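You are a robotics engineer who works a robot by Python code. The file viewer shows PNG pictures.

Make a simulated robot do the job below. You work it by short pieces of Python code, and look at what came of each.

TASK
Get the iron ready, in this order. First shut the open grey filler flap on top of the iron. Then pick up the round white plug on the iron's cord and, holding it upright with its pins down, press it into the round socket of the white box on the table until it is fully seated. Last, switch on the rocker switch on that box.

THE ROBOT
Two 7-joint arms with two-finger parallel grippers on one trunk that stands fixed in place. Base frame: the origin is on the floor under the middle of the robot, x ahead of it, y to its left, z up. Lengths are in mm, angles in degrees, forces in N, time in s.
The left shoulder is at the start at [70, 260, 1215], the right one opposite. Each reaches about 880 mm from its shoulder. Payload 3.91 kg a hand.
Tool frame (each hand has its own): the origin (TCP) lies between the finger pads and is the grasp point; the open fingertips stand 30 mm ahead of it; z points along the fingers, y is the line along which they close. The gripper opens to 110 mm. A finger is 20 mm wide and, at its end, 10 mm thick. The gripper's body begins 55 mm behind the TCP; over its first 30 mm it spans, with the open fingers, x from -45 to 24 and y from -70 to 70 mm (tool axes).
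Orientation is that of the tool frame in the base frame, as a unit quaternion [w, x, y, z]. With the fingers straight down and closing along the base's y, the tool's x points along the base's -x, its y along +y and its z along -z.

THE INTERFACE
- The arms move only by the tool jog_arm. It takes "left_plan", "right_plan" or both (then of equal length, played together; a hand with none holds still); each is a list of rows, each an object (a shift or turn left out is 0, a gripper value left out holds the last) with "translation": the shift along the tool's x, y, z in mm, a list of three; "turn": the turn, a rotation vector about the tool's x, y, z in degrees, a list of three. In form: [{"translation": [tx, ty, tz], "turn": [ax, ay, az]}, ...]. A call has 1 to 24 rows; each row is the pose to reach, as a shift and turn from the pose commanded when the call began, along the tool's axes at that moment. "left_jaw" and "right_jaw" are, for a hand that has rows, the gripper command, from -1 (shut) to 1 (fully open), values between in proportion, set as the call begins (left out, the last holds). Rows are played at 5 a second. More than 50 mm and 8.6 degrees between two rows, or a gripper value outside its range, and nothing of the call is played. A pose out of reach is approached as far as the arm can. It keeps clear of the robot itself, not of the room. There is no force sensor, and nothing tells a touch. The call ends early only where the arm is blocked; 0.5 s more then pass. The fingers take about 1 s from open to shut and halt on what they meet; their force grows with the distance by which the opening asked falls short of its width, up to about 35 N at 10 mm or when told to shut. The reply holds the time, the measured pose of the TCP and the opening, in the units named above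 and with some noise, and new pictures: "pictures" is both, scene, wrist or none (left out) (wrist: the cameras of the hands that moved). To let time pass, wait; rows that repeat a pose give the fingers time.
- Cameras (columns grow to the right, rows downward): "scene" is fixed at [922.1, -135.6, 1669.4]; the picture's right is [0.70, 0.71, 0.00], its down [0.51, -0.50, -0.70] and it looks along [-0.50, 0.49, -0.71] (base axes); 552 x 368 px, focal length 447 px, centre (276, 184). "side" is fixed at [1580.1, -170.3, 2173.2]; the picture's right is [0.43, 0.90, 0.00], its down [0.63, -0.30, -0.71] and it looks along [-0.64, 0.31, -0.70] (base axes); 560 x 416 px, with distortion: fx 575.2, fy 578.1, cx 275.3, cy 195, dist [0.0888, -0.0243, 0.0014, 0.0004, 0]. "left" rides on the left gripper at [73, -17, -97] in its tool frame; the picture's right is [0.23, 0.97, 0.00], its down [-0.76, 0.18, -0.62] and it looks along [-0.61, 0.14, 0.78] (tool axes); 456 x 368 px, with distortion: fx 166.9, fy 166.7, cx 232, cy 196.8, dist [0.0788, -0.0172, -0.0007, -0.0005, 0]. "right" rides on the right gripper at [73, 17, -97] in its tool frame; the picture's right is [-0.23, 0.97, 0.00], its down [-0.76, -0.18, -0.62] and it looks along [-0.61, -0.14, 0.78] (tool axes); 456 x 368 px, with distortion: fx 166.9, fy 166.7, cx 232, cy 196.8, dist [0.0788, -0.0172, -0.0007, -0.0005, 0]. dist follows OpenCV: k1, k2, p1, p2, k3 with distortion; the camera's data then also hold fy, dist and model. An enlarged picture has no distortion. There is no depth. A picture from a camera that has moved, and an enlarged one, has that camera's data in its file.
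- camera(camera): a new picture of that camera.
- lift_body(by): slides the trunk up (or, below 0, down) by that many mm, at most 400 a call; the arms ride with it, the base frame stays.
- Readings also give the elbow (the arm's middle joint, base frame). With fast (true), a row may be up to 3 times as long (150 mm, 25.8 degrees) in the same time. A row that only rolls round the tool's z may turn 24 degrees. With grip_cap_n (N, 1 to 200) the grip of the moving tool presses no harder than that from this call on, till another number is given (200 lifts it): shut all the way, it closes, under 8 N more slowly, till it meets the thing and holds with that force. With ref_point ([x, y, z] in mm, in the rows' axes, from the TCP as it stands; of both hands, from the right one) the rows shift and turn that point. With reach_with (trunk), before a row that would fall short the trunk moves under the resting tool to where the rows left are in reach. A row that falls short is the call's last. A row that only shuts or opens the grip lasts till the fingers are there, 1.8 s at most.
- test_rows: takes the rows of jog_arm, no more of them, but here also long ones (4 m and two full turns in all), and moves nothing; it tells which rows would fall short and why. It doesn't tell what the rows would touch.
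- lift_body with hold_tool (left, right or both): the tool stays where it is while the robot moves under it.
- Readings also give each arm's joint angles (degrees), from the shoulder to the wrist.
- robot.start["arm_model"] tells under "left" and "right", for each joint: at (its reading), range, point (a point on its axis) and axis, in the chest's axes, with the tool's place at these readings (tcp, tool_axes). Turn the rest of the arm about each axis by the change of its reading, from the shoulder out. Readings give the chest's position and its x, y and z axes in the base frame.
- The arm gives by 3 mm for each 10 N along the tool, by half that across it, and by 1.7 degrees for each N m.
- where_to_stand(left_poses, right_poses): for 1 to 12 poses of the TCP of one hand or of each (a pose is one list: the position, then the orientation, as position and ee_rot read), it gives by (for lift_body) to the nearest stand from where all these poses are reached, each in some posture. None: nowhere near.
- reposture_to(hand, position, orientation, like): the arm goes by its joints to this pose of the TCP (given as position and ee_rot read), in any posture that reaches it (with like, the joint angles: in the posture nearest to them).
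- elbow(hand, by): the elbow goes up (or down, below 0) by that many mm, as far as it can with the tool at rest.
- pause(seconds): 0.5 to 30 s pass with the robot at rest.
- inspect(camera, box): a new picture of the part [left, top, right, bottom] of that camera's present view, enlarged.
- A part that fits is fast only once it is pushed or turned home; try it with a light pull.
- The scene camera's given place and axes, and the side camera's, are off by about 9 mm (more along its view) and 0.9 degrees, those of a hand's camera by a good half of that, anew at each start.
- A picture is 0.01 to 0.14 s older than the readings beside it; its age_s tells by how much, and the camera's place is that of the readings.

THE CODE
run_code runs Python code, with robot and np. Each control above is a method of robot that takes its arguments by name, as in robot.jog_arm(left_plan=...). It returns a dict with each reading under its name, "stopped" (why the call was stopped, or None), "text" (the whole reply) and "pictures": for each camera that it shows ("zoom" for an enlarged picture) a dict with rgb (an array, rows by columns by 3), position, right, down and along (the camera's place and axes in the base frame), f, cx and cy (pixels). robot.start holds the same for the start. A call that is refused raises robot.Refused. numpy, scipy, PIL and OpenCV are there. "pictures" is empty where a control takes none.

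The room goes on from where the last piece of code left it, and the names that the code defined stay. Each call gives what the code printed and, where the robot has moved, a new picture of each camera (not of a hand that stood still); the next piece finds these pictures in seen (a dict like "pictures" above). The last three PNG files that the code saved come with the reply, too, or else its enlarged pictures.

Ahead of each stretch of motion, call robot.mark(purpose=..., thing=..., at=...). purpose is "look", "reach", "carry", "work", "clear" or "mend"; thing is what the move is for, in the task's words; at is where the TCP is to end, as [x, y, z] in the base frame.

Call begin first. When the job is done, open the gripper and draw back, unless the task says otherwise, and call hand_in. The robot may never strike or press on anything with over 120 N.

Request:
begin()

```text
The code runs in /workdir/runs/start0.
t: 0.0
left_position: [378.4, 446.3, 1143.8]
left_ee_rot: [0.0, 0.0, 1.0, 0.0]
left_grip_width: 110.0
left_joint angles: [-12.8, 130.5, 19.2, 123.5, -67.5, 33.1, 141.9]
left_elbow: [153.5, 542.7, 1453.8]
right_position: [385.8, 1.3, 1235.7]
right_ee_rot: [0.0, -0.001, 1.0, 0.0]
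right_grip_width: 110.1
right_joint angles: [142.8, 2.4, -100.8, 103.4, -66.4, 49.0, -163.5]
right_elbow: [305.0, -247.4, 1515.7]
trunk travel left (down, up): [-725.0, 215.0]
chest position: [-1.8, 0.3, 1215.4]
chest axes: [[1.0, 0.0004, -0.0001], [-0.0004, 1.0, -0.0002], [0.0001, 0.0002, 1.0]]
at 0 s; pictures: scene, right, left, side
```

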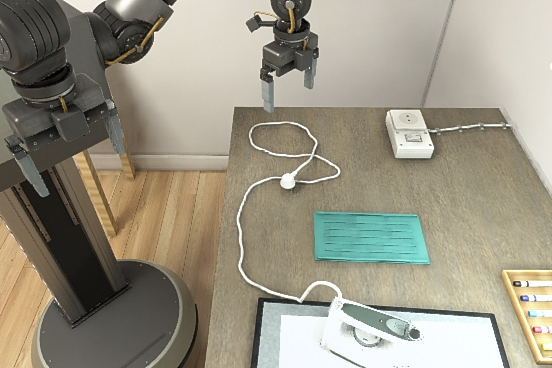

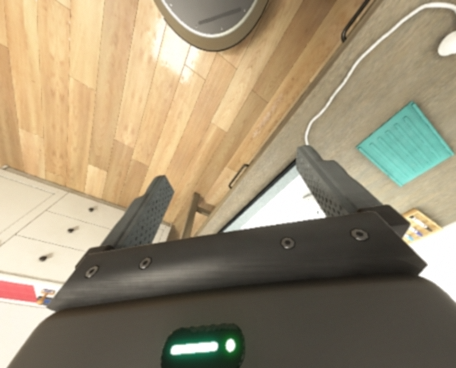

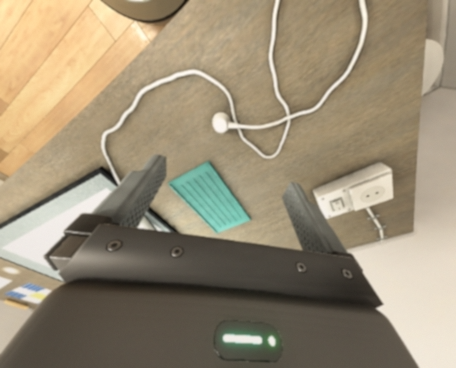

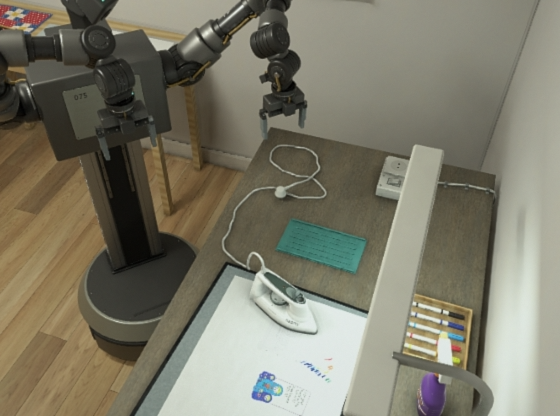

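```python
import json
from PIL import Image
print(robot.start.keys())
for k,v in robot.start['pictures'].items():
    print(k,{a:b for a,b in v.items() if a!='rgb'})
print(robot.start['arm_model'])
def save(p,name):
    Image.fromarray(np.asarray(p['rgb']).astype(np.uint8)).save(name)
Z={}
for n,cam,box in [('iron_scene','scene',[310,275,440,368]),('iron_side','side',[235,245,335,345]),('box_scene','scene',[370,95,460,170])]:
    r=robot.inspect(camera=cam,box=box)
    Z[n]=r['pictures']['zoom']; save(Z[n],n+'.png'); print(n,Z[n]['rgb'].shape,{a:b for a,b in Z[n].items() if a!='rgb'})
```

```text
dict_keys(['stopped', 'text', 't', 'left_position', 'left_ee_rot', 'left_grip_width', 'left_joint angles', 'left_elbow', 'right_position', 'right_ee_rot', 'right_grip_width', 'right_joint angles', 'right_elbow', 'trunk travel left (down, up)', 'chest position', 'chest axes', 'pictures', 'arm_model'])
scene {'position': array([ 922.1, -135.6, 1669.4]), 'right': array([0.701 , 0.7131, 0.    ]), 'down': array([ 0.5075, -0.4989, -0.7025]), 'along': array([-0.501 ,  0.4925, -0.7117]), 'f': 447.3, 'cx': 276.0, 'cy': 184.0, 'age_s': 0.094}
right {'position': array([ 314.1,   17.7, 1332.9]), 'right': array([2.263e-01, 9.741e-01, 4.000e-04]), 'down': array([ 0.7615, -0.1772,  0.6234]), 'along': array([ 0.6073, -0.1408, -0.7819]), 'f': 166.9, 'cx': 232.0, 'cy': 196.8, 'fy': 166.7, 'dist': array([ 0.0788, -0.0172, -0.0007, -0.0005,  0.    ]), 'model': 'radial', 'age_s': 0.048}
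left {'position': array([ 307.1,  426.6, 1239.9]), 'right': array([-2.285e-01,  9.736e-01, -2.000e-04]), 'down': array([0.7623, 0.179 , 0.6219]), 'along': array([ 0.6056,  0.1419, -0.783 ]), 'f': 166.9, 'cx': 232.0, 'cy': 196.8, 'fy': 166.7, 'dist': array([ 0.0788, -0.0172, -0.0007, -0.0005,  0.    ]), 'model': 'radial', 'age_s': 0.053}
side {'position': array([1580.1, -170.3, 2173.2]), 'right': array([0.4299, 0.9029, 0.    ]), 'down': array([ 0.6345, -0.3021, -0.7115]), 'along': array([-0.6424,  0.3059, -0.7027]), 'f': 575.2, 'cx': 275.3, 'cy': 195.0, 'fy': 578.1, 'dist': array([ 0.0888, -0.0243,  0.0014,  0.0004,  0.    ]), 'model': 'radial', 'age_s': 0.086}
{'left': {'at': [-12.82, 130.46, 19.19, 123.49, -67.49, 33.14, 141.9], 'range': [[-66.0, 170.0], [-23.0, 147.0], [-147.0, 147.0], [2.0, 144.0], [-84.0, 84.0], [-115.0, 115.0], [-172.0, 172.0]], 'point': [[69.8, 187.5, 0.1], [69.8, 259.9, 0.1], [86.2, 346.3, 72.0], [154.6, 541.1, 240.7], [345.6, 418.5, 183.2], [378.9, 444.6, 118.3], [378.9, 444.7, 63.3]], 'axis': [[0.0, -1.0, -0.0002], [0.9751, 0.0, -0.2218], [-0.144, -0.7607, -0.6329], [0.1611, 0.613, -0.7735], [-0.6588, -0.5168, -0.5468], [-0.6172, 0.7868, 0.0001], [-0.0001, -0.0001, 1.0]], 'slides': [False, False, False, False, False, False, False], 'tcp': [378.9, 444.7, -71.7], 'tool_axes': [[-1.0, -0.0003, -0.0001], [-0.0003, 1.0, 0.0001], [0.0001, 0.0001, -1.0]]}, 'right': {'at': [142.78, 2.38, -100.75, 103.38, -66.38, 49.04, -163.48], 'range': [[-66.0, 170.0], [-23.0, 147.0], [-147.0, 147.0], [2.0, 144.0], [-84.0, 84.0], [-115.0, 115.0], [-172.0, 172.0]], 'point': [[69.8, -188.0, 0.0], [69.8, -260.4, 0.0], [138.4, -265.1, 90.4], [303.9, -245.7, 298.6], [330.0, -16.1, 261.2], [386.2, 0.7, 210.4], [386.2, 0.7, 155.4]], 'axis': [[0.0, -1.0, -0.0002], [0.7964, 0.0001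, -0.6048], [0.6043, -0.0416, 0.7957], [-0.7777, 0.1863, 0.6004], [0.628, 0.1866, 0.7555], [-0.2853, 0.9584, 0.0004], [0.0004, 0.0006, -1.0]], 'slides': [False, False, False, False, False, False, False], 'tcp': [386.2, 0.8, 20.4], 'tool_axes': [[-1.0, -0.001, -0.0004], [-0.001, 1.0, 0.0006], [0.0004, 0.0006, -1.0]]}}
iron_scene (368, 552, 3) {'position': array([ 922.1, -135.6, 1669.4]), 'right': array([0.701 , 0.7131, 0.    ]), 'down': array([ 0.5075, -0.4989, -0.7025]), 'along': array([-0.501 ,  0.4925, -0.7117]), 'f': 1770.1, 'cx': -115.7, 'cy': -360.1, 'age_s': 0.094}
iron_side (414, 560, 3) {'position': array([1580.1, -170.3, 2173.2]), 'right': array([0.4299, 0.9029, 0.    ]), 'down': array([ 0.6345, -0.3021, -0.7115]), 'along': array([-0.6424,  0.3059, -0.7027]), 'f': 2413.9, 'cx': 239.3, 'cy': -208.5, 'age_s': 0.086}
box_scene (368, 552, 3) {'position': array([ 922.1, -135.6, 1669.4]), 'right': array([0.701 , 0.7131, 0.    ]), 'down': array([ 0.5075, -0.4989, -0.7025]), 'along': array([-0.501 ,  0.4925, -0.7117]), 'f': 2195.0, 'cx': -406.0, 'cy': 436.7, 'age_s': 0.094}
at 0 s; pictures: iron_scene.png, iron_side.png, box_scene.png
```

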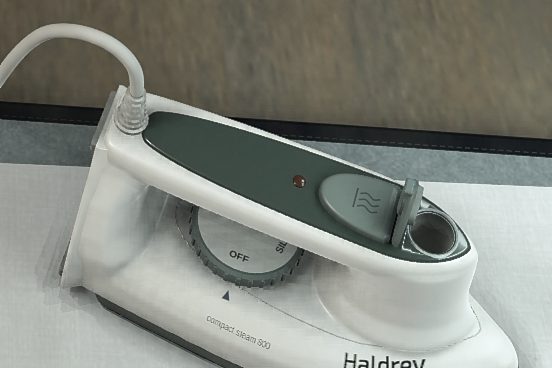

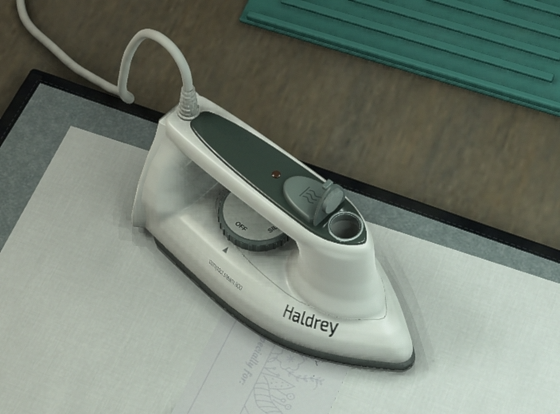

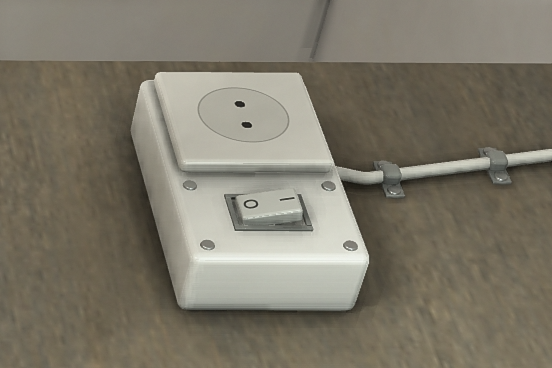

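```python
def zoom(n,cam,box):
    r=robot.inspect(camera=cam,box=box)
    Z[n]=r['pictures']['zoom']; save(Z[n],n+'.png'); print(n,Z[n]['rgb'].shape,{a:Z[n][a] for a in ('f','cx','cy')})
    return Z[n]
zoom('flap_scene','scene',[380,312,440,352]);zoom('flap_side','side',[275,279,323,315]);zoom('plug_scene','scene',[258,160,318,200]);
```

```text
flap_scene (368, 552, 3) {'f': 4115.6, 'cx': -956.8, 'cy': -1177.6}
flap_side (414, 560, 3) {'f': 6700.8, 'cx': 4.8, 'cy': -970.8}
plug_scene (368, 552, 3) {'f': 4115.6, 'cx': 165.6, 'cy': 220.8}
at 0 s; pictures: flap_scene.png, flap_side.png, plug_scene.png
```

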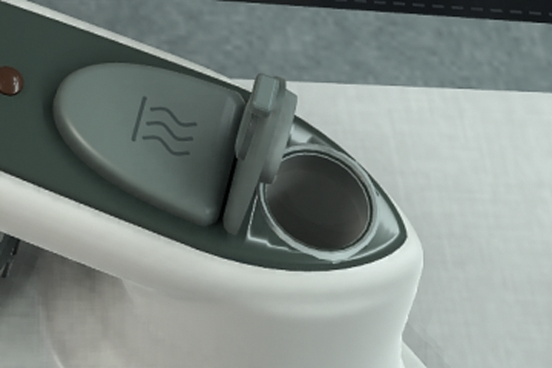

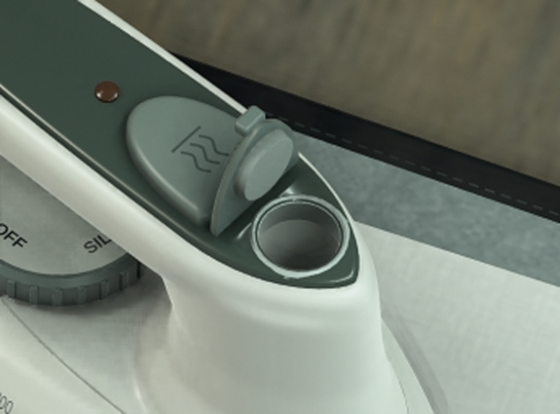

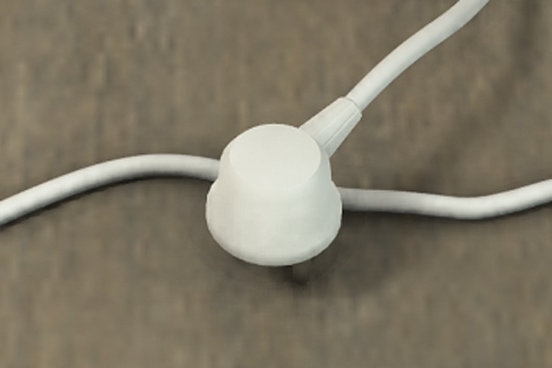

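```python
zoom('plug_side','side',[255,173,307,211]);zoom('box_side','side',[360,148,432,206]);zoom('plug_left','left',[190,98,255,150]);
```

```text
plug_side (414, 560, 3) {'f': 6204.0, 'cx': 218.5, 'cy': 238.8}
box_side (414, 560, 3) {'f': 4135.6, 'cx': -583.5, 'cy': 335.3}
plug_left (373, 456, 3) {'f': 1183.0, 'cx': 293.9, 'cy': 692.1}
at 0 s; pictures: plug_side.png, box_side.png, plug_left.png
```

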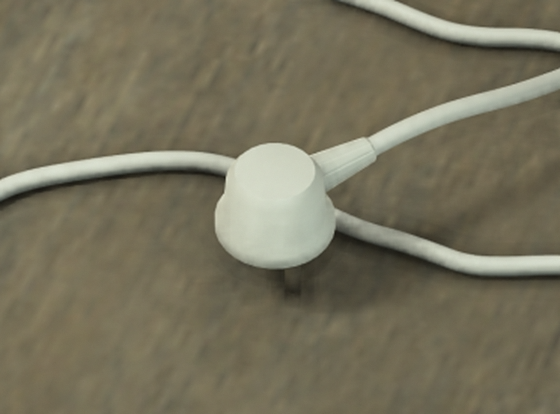

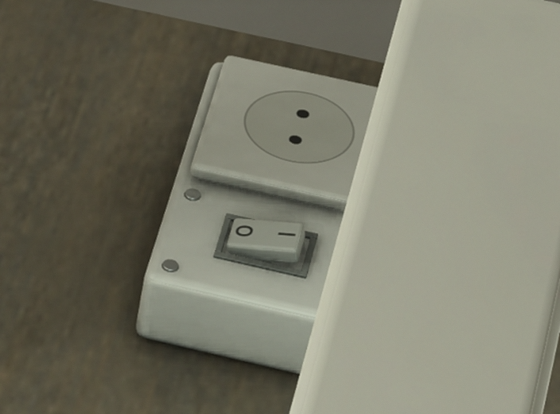

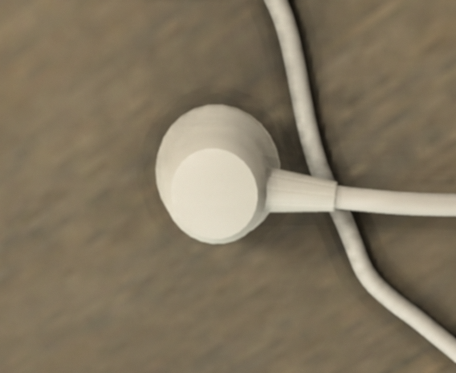

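```python
zoom('box_left','left',[305,150,405,230]);zoom('all_scene','scene',[220,90,552,368]);zoom('plug_right','right',[400,10,456,70]);
```

```text
box_left (373, 456, 3) {'f': 790.3, 'cx': -328.8, 'cy': 217.5}
all_scene (368, 552, 3) {'f': 592.2, 'cx': 186.6, 'cy': 124.4}
plug_right (373, 456, 3) {'f': 1125.1, 'cx': -986.8, 'cy': 1157.2}
at 0 s; pictures: box_left.png, all_scene.png, plug_right.png
```

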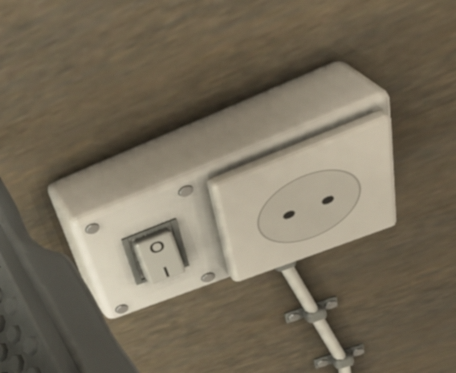

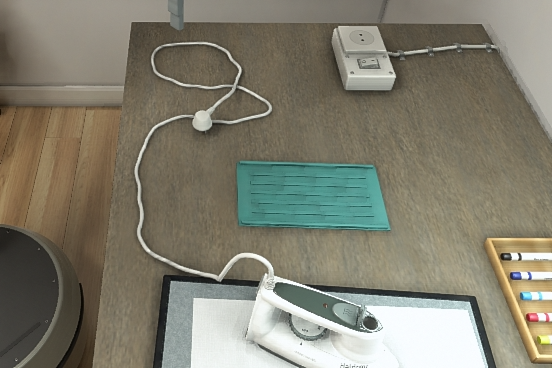

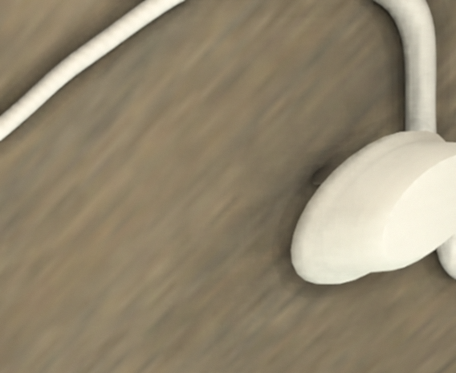

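```python
import cv2
from scipy.spatial.transform import Rotation as Rot
np.set_printoptions(precision=1,suppress=True,linewidth=160)
def ray(p,u,v):
    if 'dist' in p and p.get('dist') is not None:
        K=np.array([[p['f'],0,p['cx']],[0,p.get('fy',p['f']),p['cy']],[0,0,1]])
        x,y=cv2.undistortPoints(np.array([[[u,v]]],float),K,np.array(p['dist'],float))[0,0]
    else:
        x=(u-p['cx'])/p['f']; y=(v-p['cy'])/p.get('fy',p['f'])
    d=np.array(p['right'])*x+np.array(p['down'])*y+np.array(p['along'])
    return np.array(p['position'],float),d/np.linalg.norm(d)
def tri(*obs):
    A=np.zeros((3,3));b=np.zeros(3);rs=[ray(*o) for o in obs]
    for o,d in rs:
        M=np.eye(3)-np.outer(d,d);A+=M;b+=M@o
    X=np.linalg.solve(A,b)
    return X,np.array([np.linalg.norm(np.cross(X-o,d)) for o,d in rs])
def atz(p,u,v,z):
    o,d=ray(p,u,v);return o+d*(z-o[2])/d[2]
def proj(p,X):
    X=np.array(X,float)-p['position'];x=X@p['right'];y=X@p['down'];z=X@p['along']
    x/=z;y/=z
    if 'dist' in p and p.get('dist') is not None:
        k1,k2,p1,p2,k3=p['dist'];r2=x*x+y*y;s=1+k1*r2+k2*r2*r2+k3*r2**3
        x,y=x*s+2*p1*x*y+p2*(r2+2*x*x),y*s+p1*(r2+2*y*y)+2*p2*x*y
    return np.array([p['cx']+p['f']*x,p['cy']+p.get('fy',p['f'])*y])
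print('plugtop',tri((Z['plug_scene'],275,158),(Z['plug_side'],275,171),(Z['plug_left'],214,193)))
print('plugtop s/l',tri((Z['plug_scene'],275,158),(Z['plug_left'],214,193)))
print('plugtop side/l',tri((Z['plug_side'],275,171),(Z['plug_left'],214,193)))
print('plugtop s/side',tri((Z['plug_scene'],275,158),(Z['plug_side'],275,171)))
print('relief end',tri((Z['plug_scene'],353,106),(Z['plug_side'],373,148),(Z['plug_left'],336,196)))
print('hole far',tri((Z['box_scene'],239.5,104),(Z['box_side'],302.5,114),(Z['box_left'],327.5,200)))
print('hole near',tri((Z['box_scene'],247,125),(Z['box_side'],295,139.5),(Z['box_left'],289,215)))
print('O',tri((Z['box_scene'],251,204),(Z['box_side'],244,230.5),(Z['box_left'],156.5,246.5)))
print('I',tri((Z['box_scene'],287,199),(Z['box_side'],287,234),(Z['box_left'],166.5,271)))
print('screw1',tri((Z['box_scene'],190,185),(Z['box_side'],192,194),(Z['box_left'],185,190)))
print('screw2',tri((Z['box_scene'],207.5,245),(Z['box_side'],170,265),(Z['box_left'],92,228)))
print('led',tri((Z['flap_scene'],8,80),(Z['flap_side'],106,91)))
print('hole',tri((Z['flap_scene'],316,201),(Z['flap_side'],300,235)))
print('tab',tri((Z['flap_scene'],266,92),(Z['flap_side'],249,117)))
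print('hinge near',tri((Z['flap_scene'],230,233),(Z['flap_side'],215,234)))
```

```text
plugtop (array([398.9, 419.9, 909.4]), array([ 7.7, 12. ,  7.4]))
plugtop s/l (array([397.6, 424.3, 917.1]), array([3.1, 3.1]))
plugtop side/l (array([400.9, 418.9, 901.2]), array([8.4, 8.4]))
plugtop s/side (array([412.2, 405.6, 927.1]), array([8.7, 8.7]))
relief end (array([394.8, 453.4, 902.5]), array([ 8. , 12. ,  6.3]))
hole far (array([469.5, 810.6, 920.2]), array([10.6,  8.3,  3. ]))
hole near (array([482.6, 798.1, 919.8]), array([10.3,  8.4,  2.7]))
O (array([520. , 747.3, 915.4]), array([9.9, 8.7, 2.1]))
I (array([532.7, 760.9, 918.3]), array([10. ,  8.5,  2.3]))
screw1 (array([485.3, 743. , 910.7]), array([9.9, 8.9, 2.1]))
screw2 (array([519.6, 709.9, 909.5]), array([9.4, 9.1, 1.5]))
led (array([790. , 235.1, 977.7]), array([7.5, 7.5]))
hole (array([841.5, 256.3, 976.2]), array([7.1, 7.1]))
tab (array([ 828.1,  249.8, 1006.2]), array([7.2, 7.2]))
hinge near (array([834.4, 239.5, 977.7]), array([7.2, 7.2]))
at 0 s; pictures: none, as the robot has not moved
```

```python
S=robot.start['pictures']
for k in S:
    im=Image.fromarray(S[k]['rgb'].astype(np.uint8)); im.resize((im.width*2,im.height*2),Image.LANCZOS).save(k+'2.png')
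Image.open('side2.png').save('a.png');Image.open('left2.png').save('b.png');Image.open('right2.png').save('c.png')
```

```text
at 0 s; pictures: a.png, b.png, c.png
```

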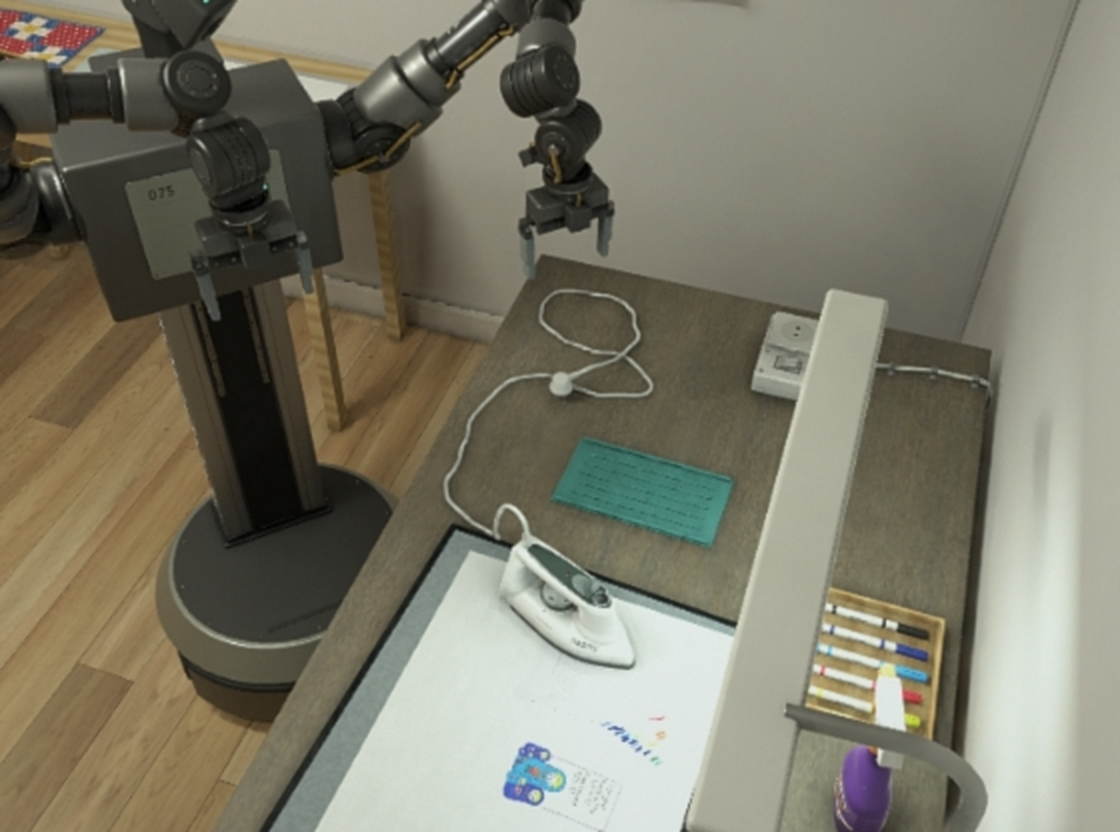

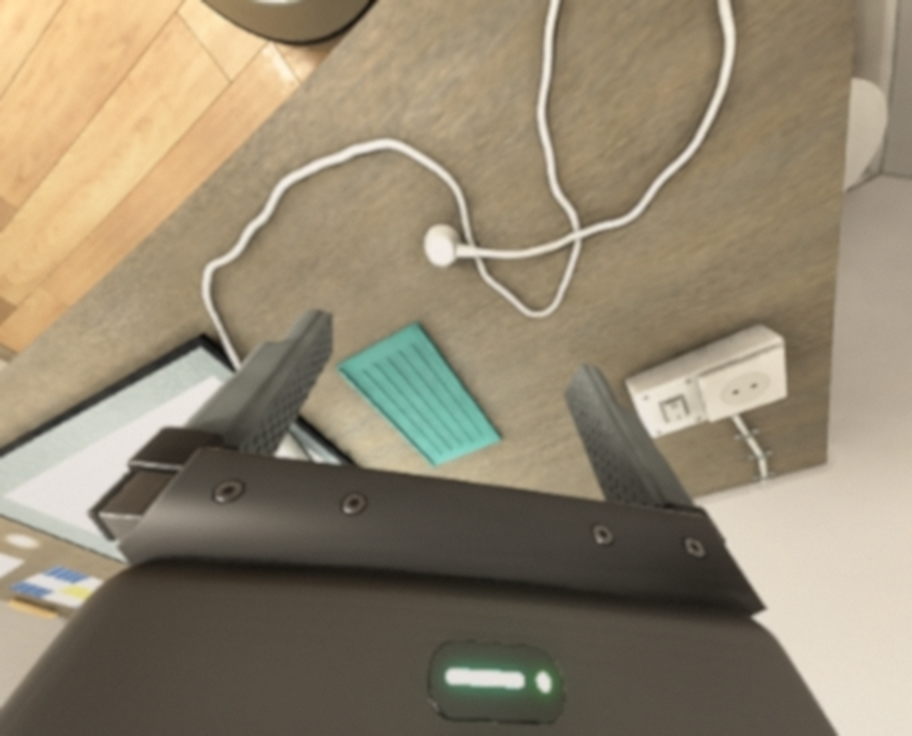

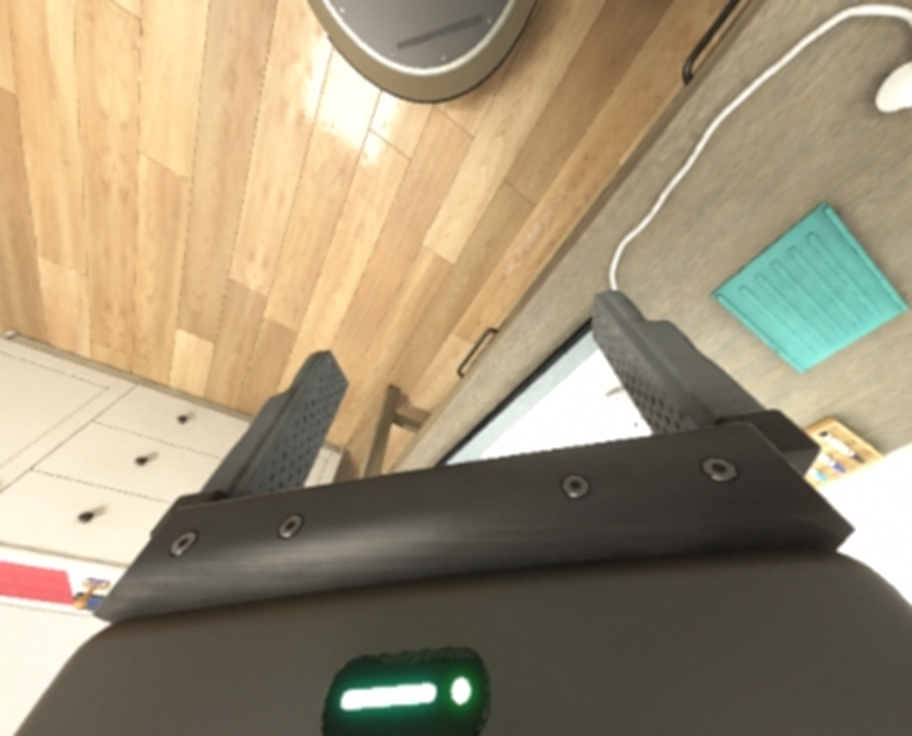

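```python
for z in (1200,1300,1400,1500,1600,1700):
    a=atz(S['side'],414,146,z);b=atz(S['side'],443,150,z);c=atz(S['side'],343,412,z);d=atz(S['side'],396,356,z)
    print(z,a,b,c,d,'scene px',proj(S['scene'],a),proj(S['scene'],c))
zoom('lf_scene','scene',[235,40,345,120]);zoom('rf_scene','scene',[0,100,150,205]);zoom('f_side','side',[85,85,315,170]);
```

```text
1200 [ 682.3  659.4 1200. ] [ 727.9  716.9 1200. ] [1219.7  130.8 1200. ] [1170.1  273.8 1200. ] scene px [486.9  84.3] [839.8 676.1]
1300 [ 774.6  574.1 1300. ] [ 815.5  625.8 1300. ] [1256.7   99.9 1300. ] [1212.2  228.2 1300. ] scene px [538.4  73.6] [1128.2  844.3]
1400 [ 866.8  488.9 1400. ] [ 903.   534.6 1400. ] [1293.7   68.9 1400. ] [1254.4  182.6 1400. ] scene px [621.1  56.4] [1986.3 1344.8]
1500 [ 959.1  403.6 1500. ] [ 990.6  443.4 1500. ] [1330.8   38.  1500. ] [1296.5  136.9 1500. ] scene px [775.4  24.3] [139945.9  81819.1]
1600 [1051.3  318.4 1600. ] [1078.2  352.3 1600. ] [1367.8    7.1 1600. ] [1338.6   91.3 1600. ] scene px [1166.   -56.9] [-1511.3  -695.4]
1700 [1143.6  233.1 1700. ] [1165.7  261.1 1700. ] [1404.8  -23.9 1700. ] [1380.7   45.7 1700. ] scene px [4104.8 -667.9] [-620.4 -175.7]
lf_scene (368, 552, 3) {'f': 2057.8, 'cx': 211.6, 'cy': 662.4}
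rf_scene (368, 552, 3) {'f': 1567.8, 'cx': 967.3, 'cy': 294.4}
f_side (414, 560, 3) {'f': 1411.1, 'cx': 462.5, 'cy': 370.8}
at 0 s; pictures: lf_scene.png, rf_scene.png, f_side.png
```

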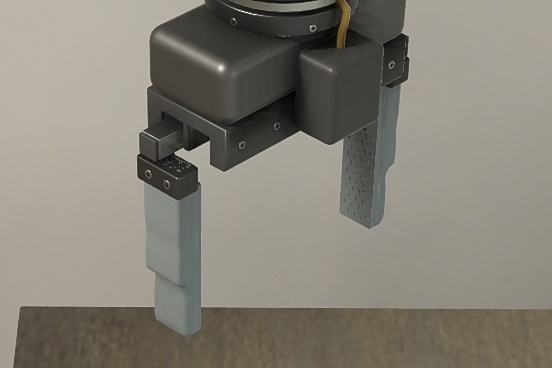

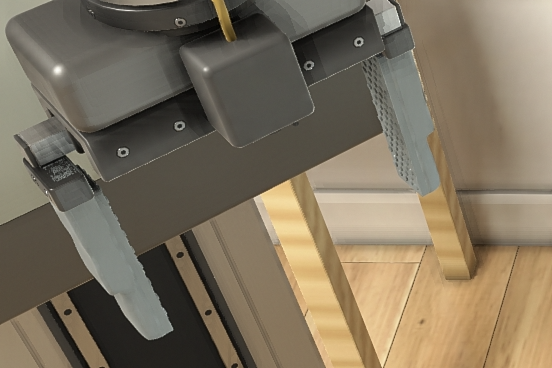

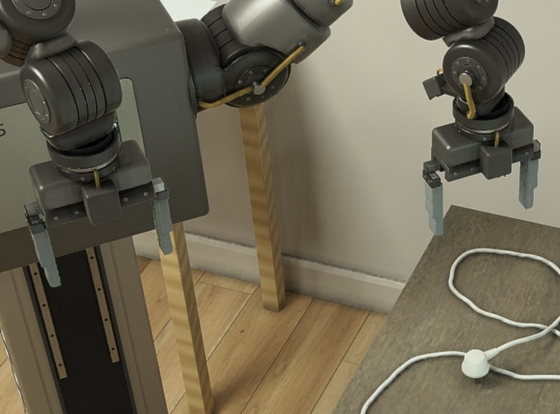

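```python
from PIL import ImageDraw
def Rq(q): return Rot.from_quat([q[1],q[2],q[3],q[0]]).as_matrix()
def qR(R):
    q=Rot.from_matrix(R).as_quat();return [float(q[3]),float(q[0]),float(q[1]),float(q[2])]
st=robot.start
def tipcorners(P,R,w):
    return [np.array(P)+R@np.array([x,s*(w/2+t),30]) for s in(-1,1) for t in(0,10) for x in(-10,10)]
def overlay(n,pts,scale=2,out=None,p=None):
    p=p or Z[n]
    im=Image.fromarray(p['rgb'].astype(np.uint8));im=im.resize((im.width*scale,im.height*scale),Image.LANCZOS);d=ImageDraw.Draw(im)
    for i,X in enumerate(pts):
        u,v=(proj(p,X)+0.5)*scale
        d.ellipse([u-2,v-2,u+2,v+2],fill=(255,0,0));d.text((u+4,v),str(i),fill=(255,255,0))
    im.save(out or n+'_o.png')
LT=tipcorners(st['left_position'],Rq(st['left_ee_rot']),110);RT=tipcorners(st['right_position'],Rq(st['right_ee_rot']),110)
zoom('lf_scene2','scene',[255,72,327,120]);zoom('lf_side2','side',[250,100,318,150]);zoom('rf_side2','side',[92,118,164,170])
overlay('lf_scene2',LT);overlay('lf_side2',LT);overlay('rf_side2',RT)
```

```text
lf_scene2 (368, 552, 3) {'f': 3429.6, 'cx': 161.0, 'cy': 858.7}
lf_side2 (414, 560, 3) {'f': 4742.9, 'cx': 208.5, 'cy': 780.2}
rf_side2 (414, 560, 3) {'f': 4541.2, 'cx': 1435.3, 'cy': 606.0}
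at 0 s; pictures: lf_scene2_o.png, lf_side2_o.png, rf_side2_o.png
```

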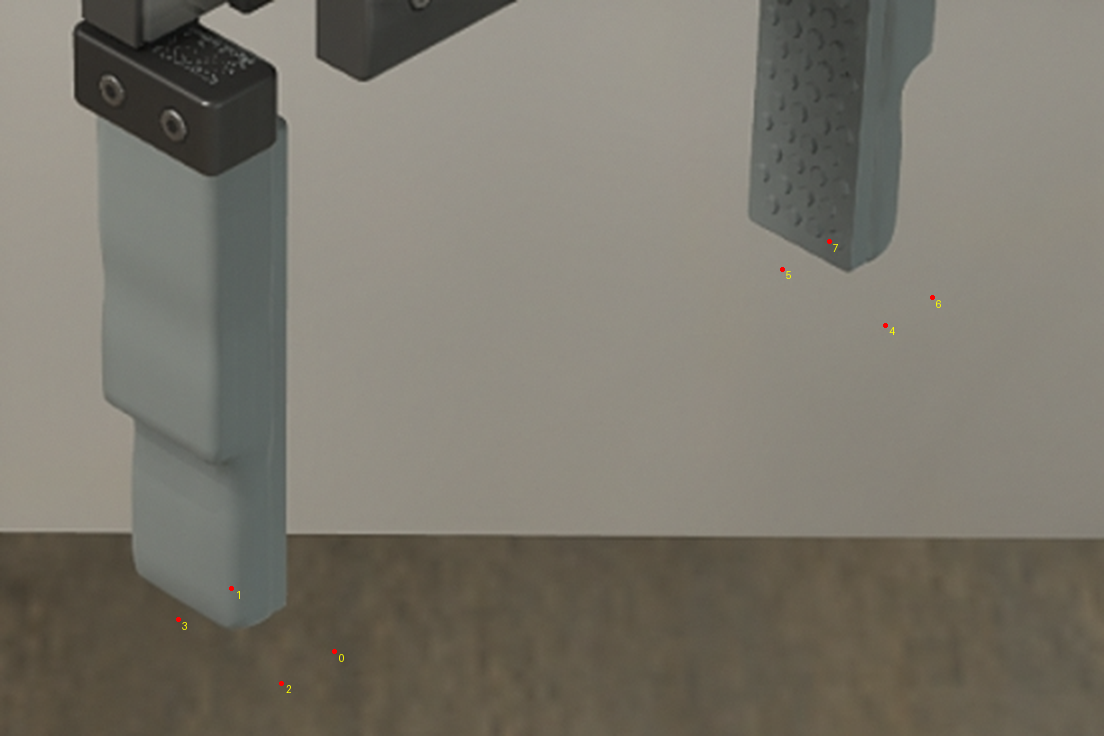

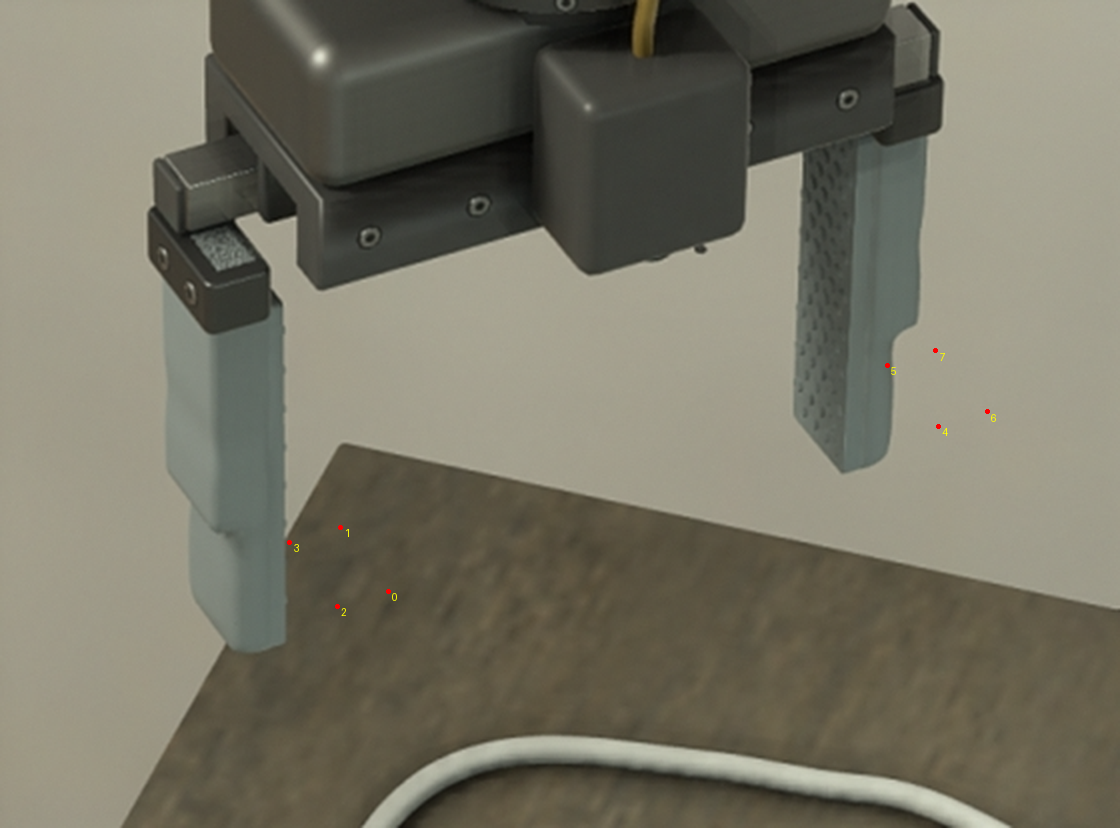

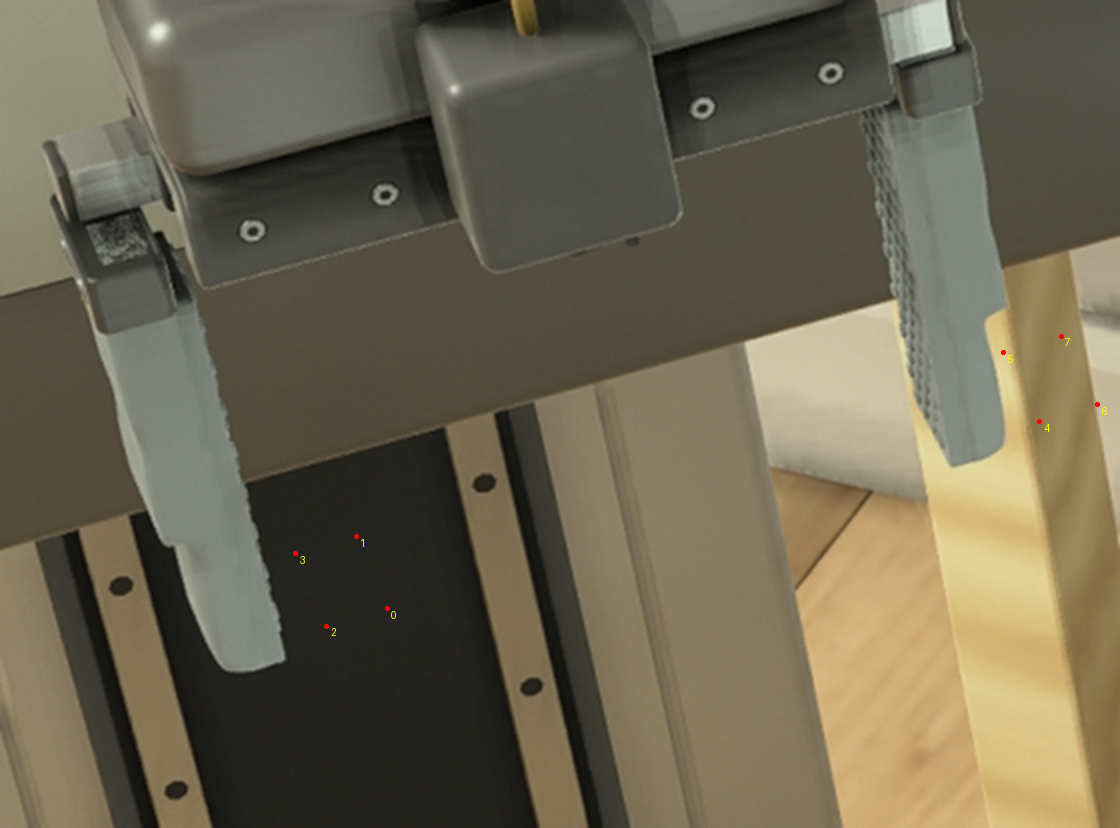

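```python
def up(n,scale=2):
    im=Image.fromarray(Z[n]['rgb'].astype(np.uint8));im.resize((im.width*scale,im.height*scale),Image.LANCZOS).save(n+'.png')
zoom('mat_scene','scene',[300,195,440,280]);zoom('mat_side','side',[268,205,378,285]);zoom('mat_left','left',[140,140,320,250])
for n in('mat_scene','mat_side','mat_left'):up(n)
```

```text
mat_scene (368, 552, 3) {'f': 1763.8, 'cx': -94.6, 'cy': -26.9}
mat_side (414, 560, 3) {'f': 2936.3, 'cx': 37.1, 'cy': -46.3}
mat_left (373, 456, 3) {'f': 431.8, 'cx': 232.6, 'cy': 190.6}
at 0 s; pictures: mat_scene.png, mat_side.png, mat_left.png
```

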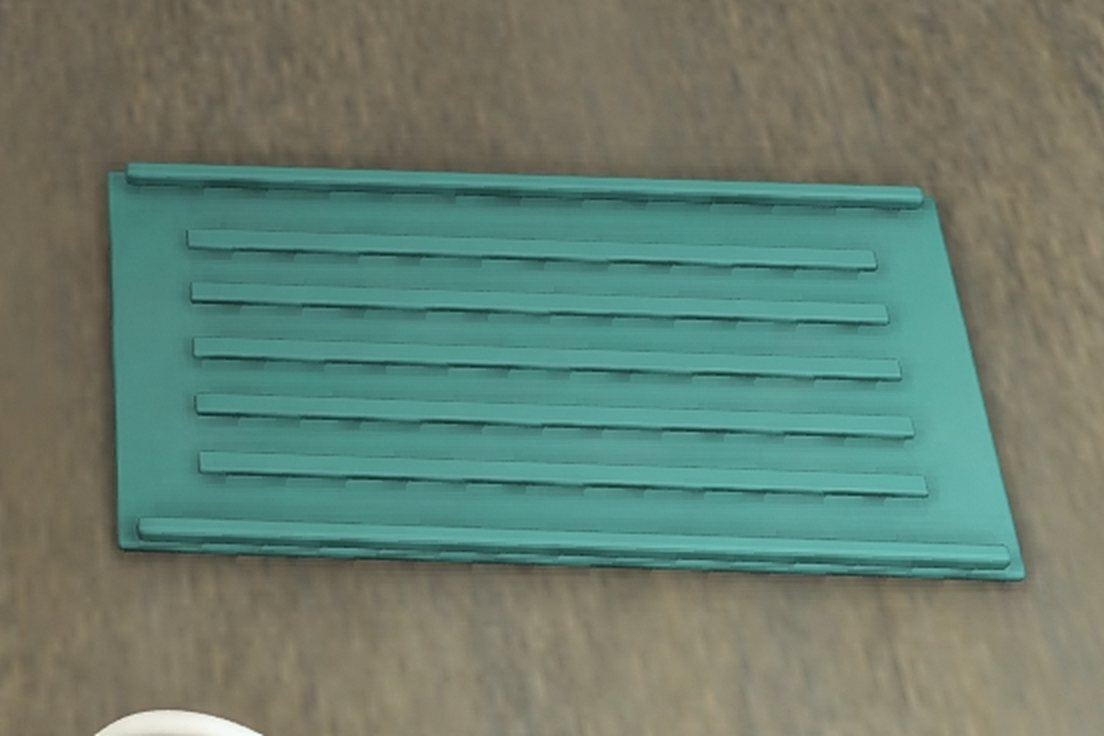

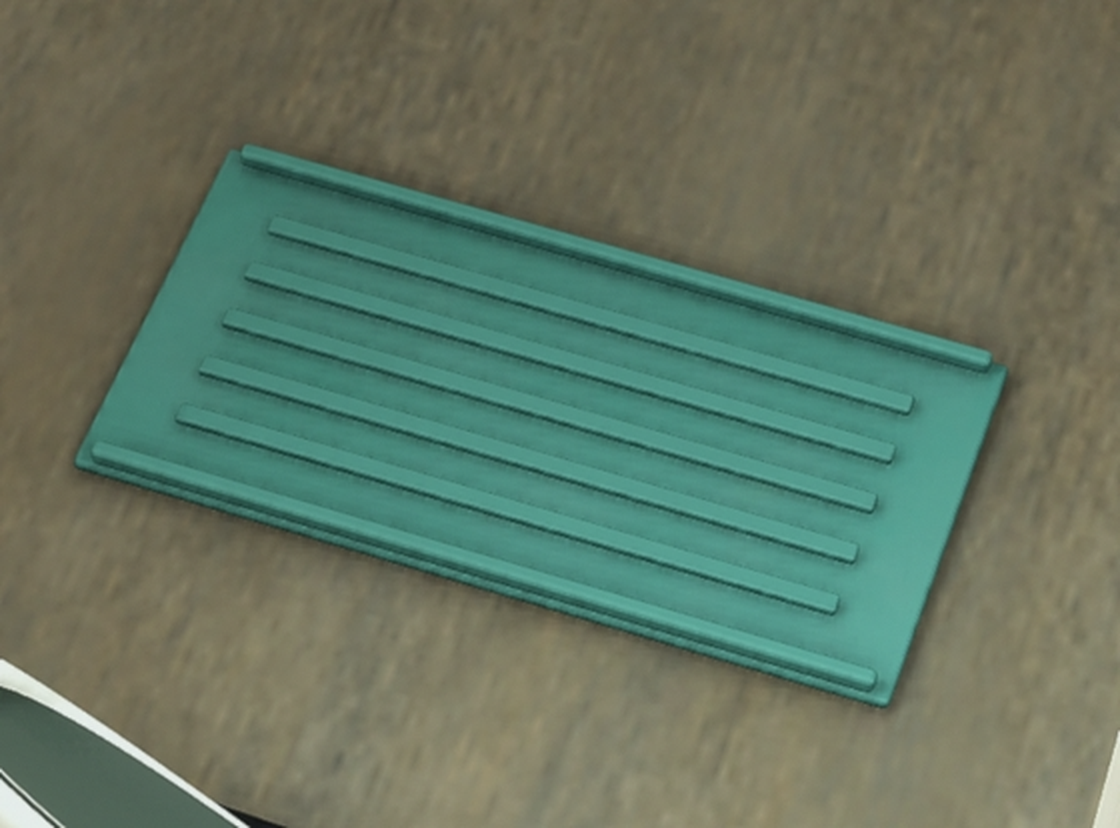

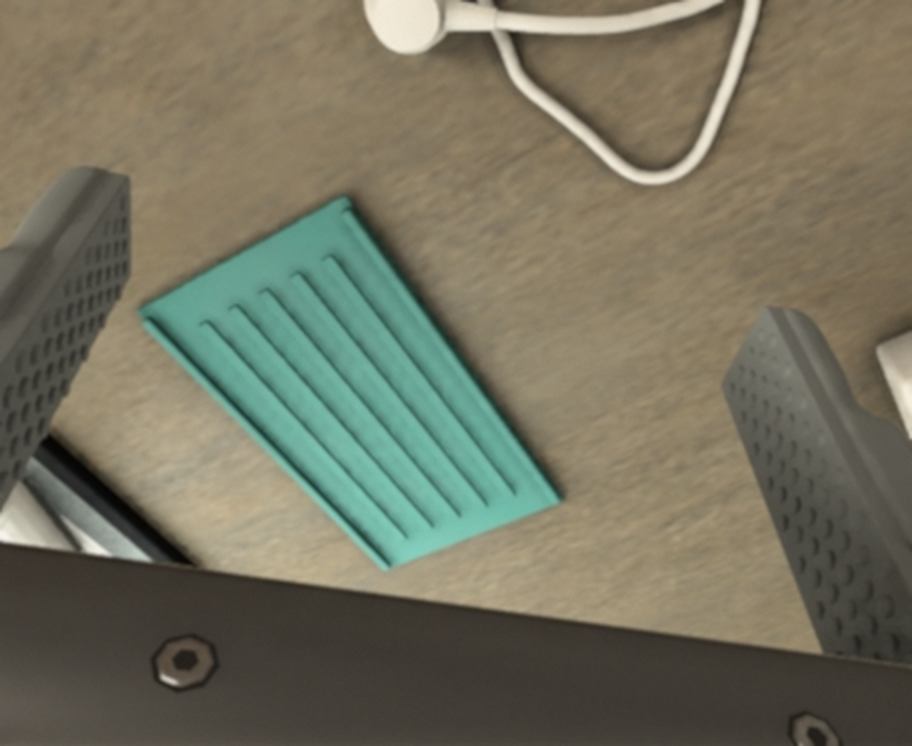

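```python
zoom('mat_right','right',[345,92,456,195]);zoom('tipA_left','left',[130,140,190,200]);zoom('tipB_left','left',[268,170,328,230])
overlay('tipA_left',LT);overlay('tipB_left',LT);up('mat_right')
```

```text
mat_right (373, 456, 3) {'f': 632.8, 'cx': -369.5, 'cy': 378.1}
tipA_left (373, 456, 3) {'f': 1049.5, 'cx': 670.5, 'cy': 352.4}
tipB_left (373, 456, 3) {'f': 1041.1, 'cx': -176.4, 'cy': 166.3}
at 0 s; pictures: tipA_left_o.png, tipB_left_o.png, mat_right.png
```

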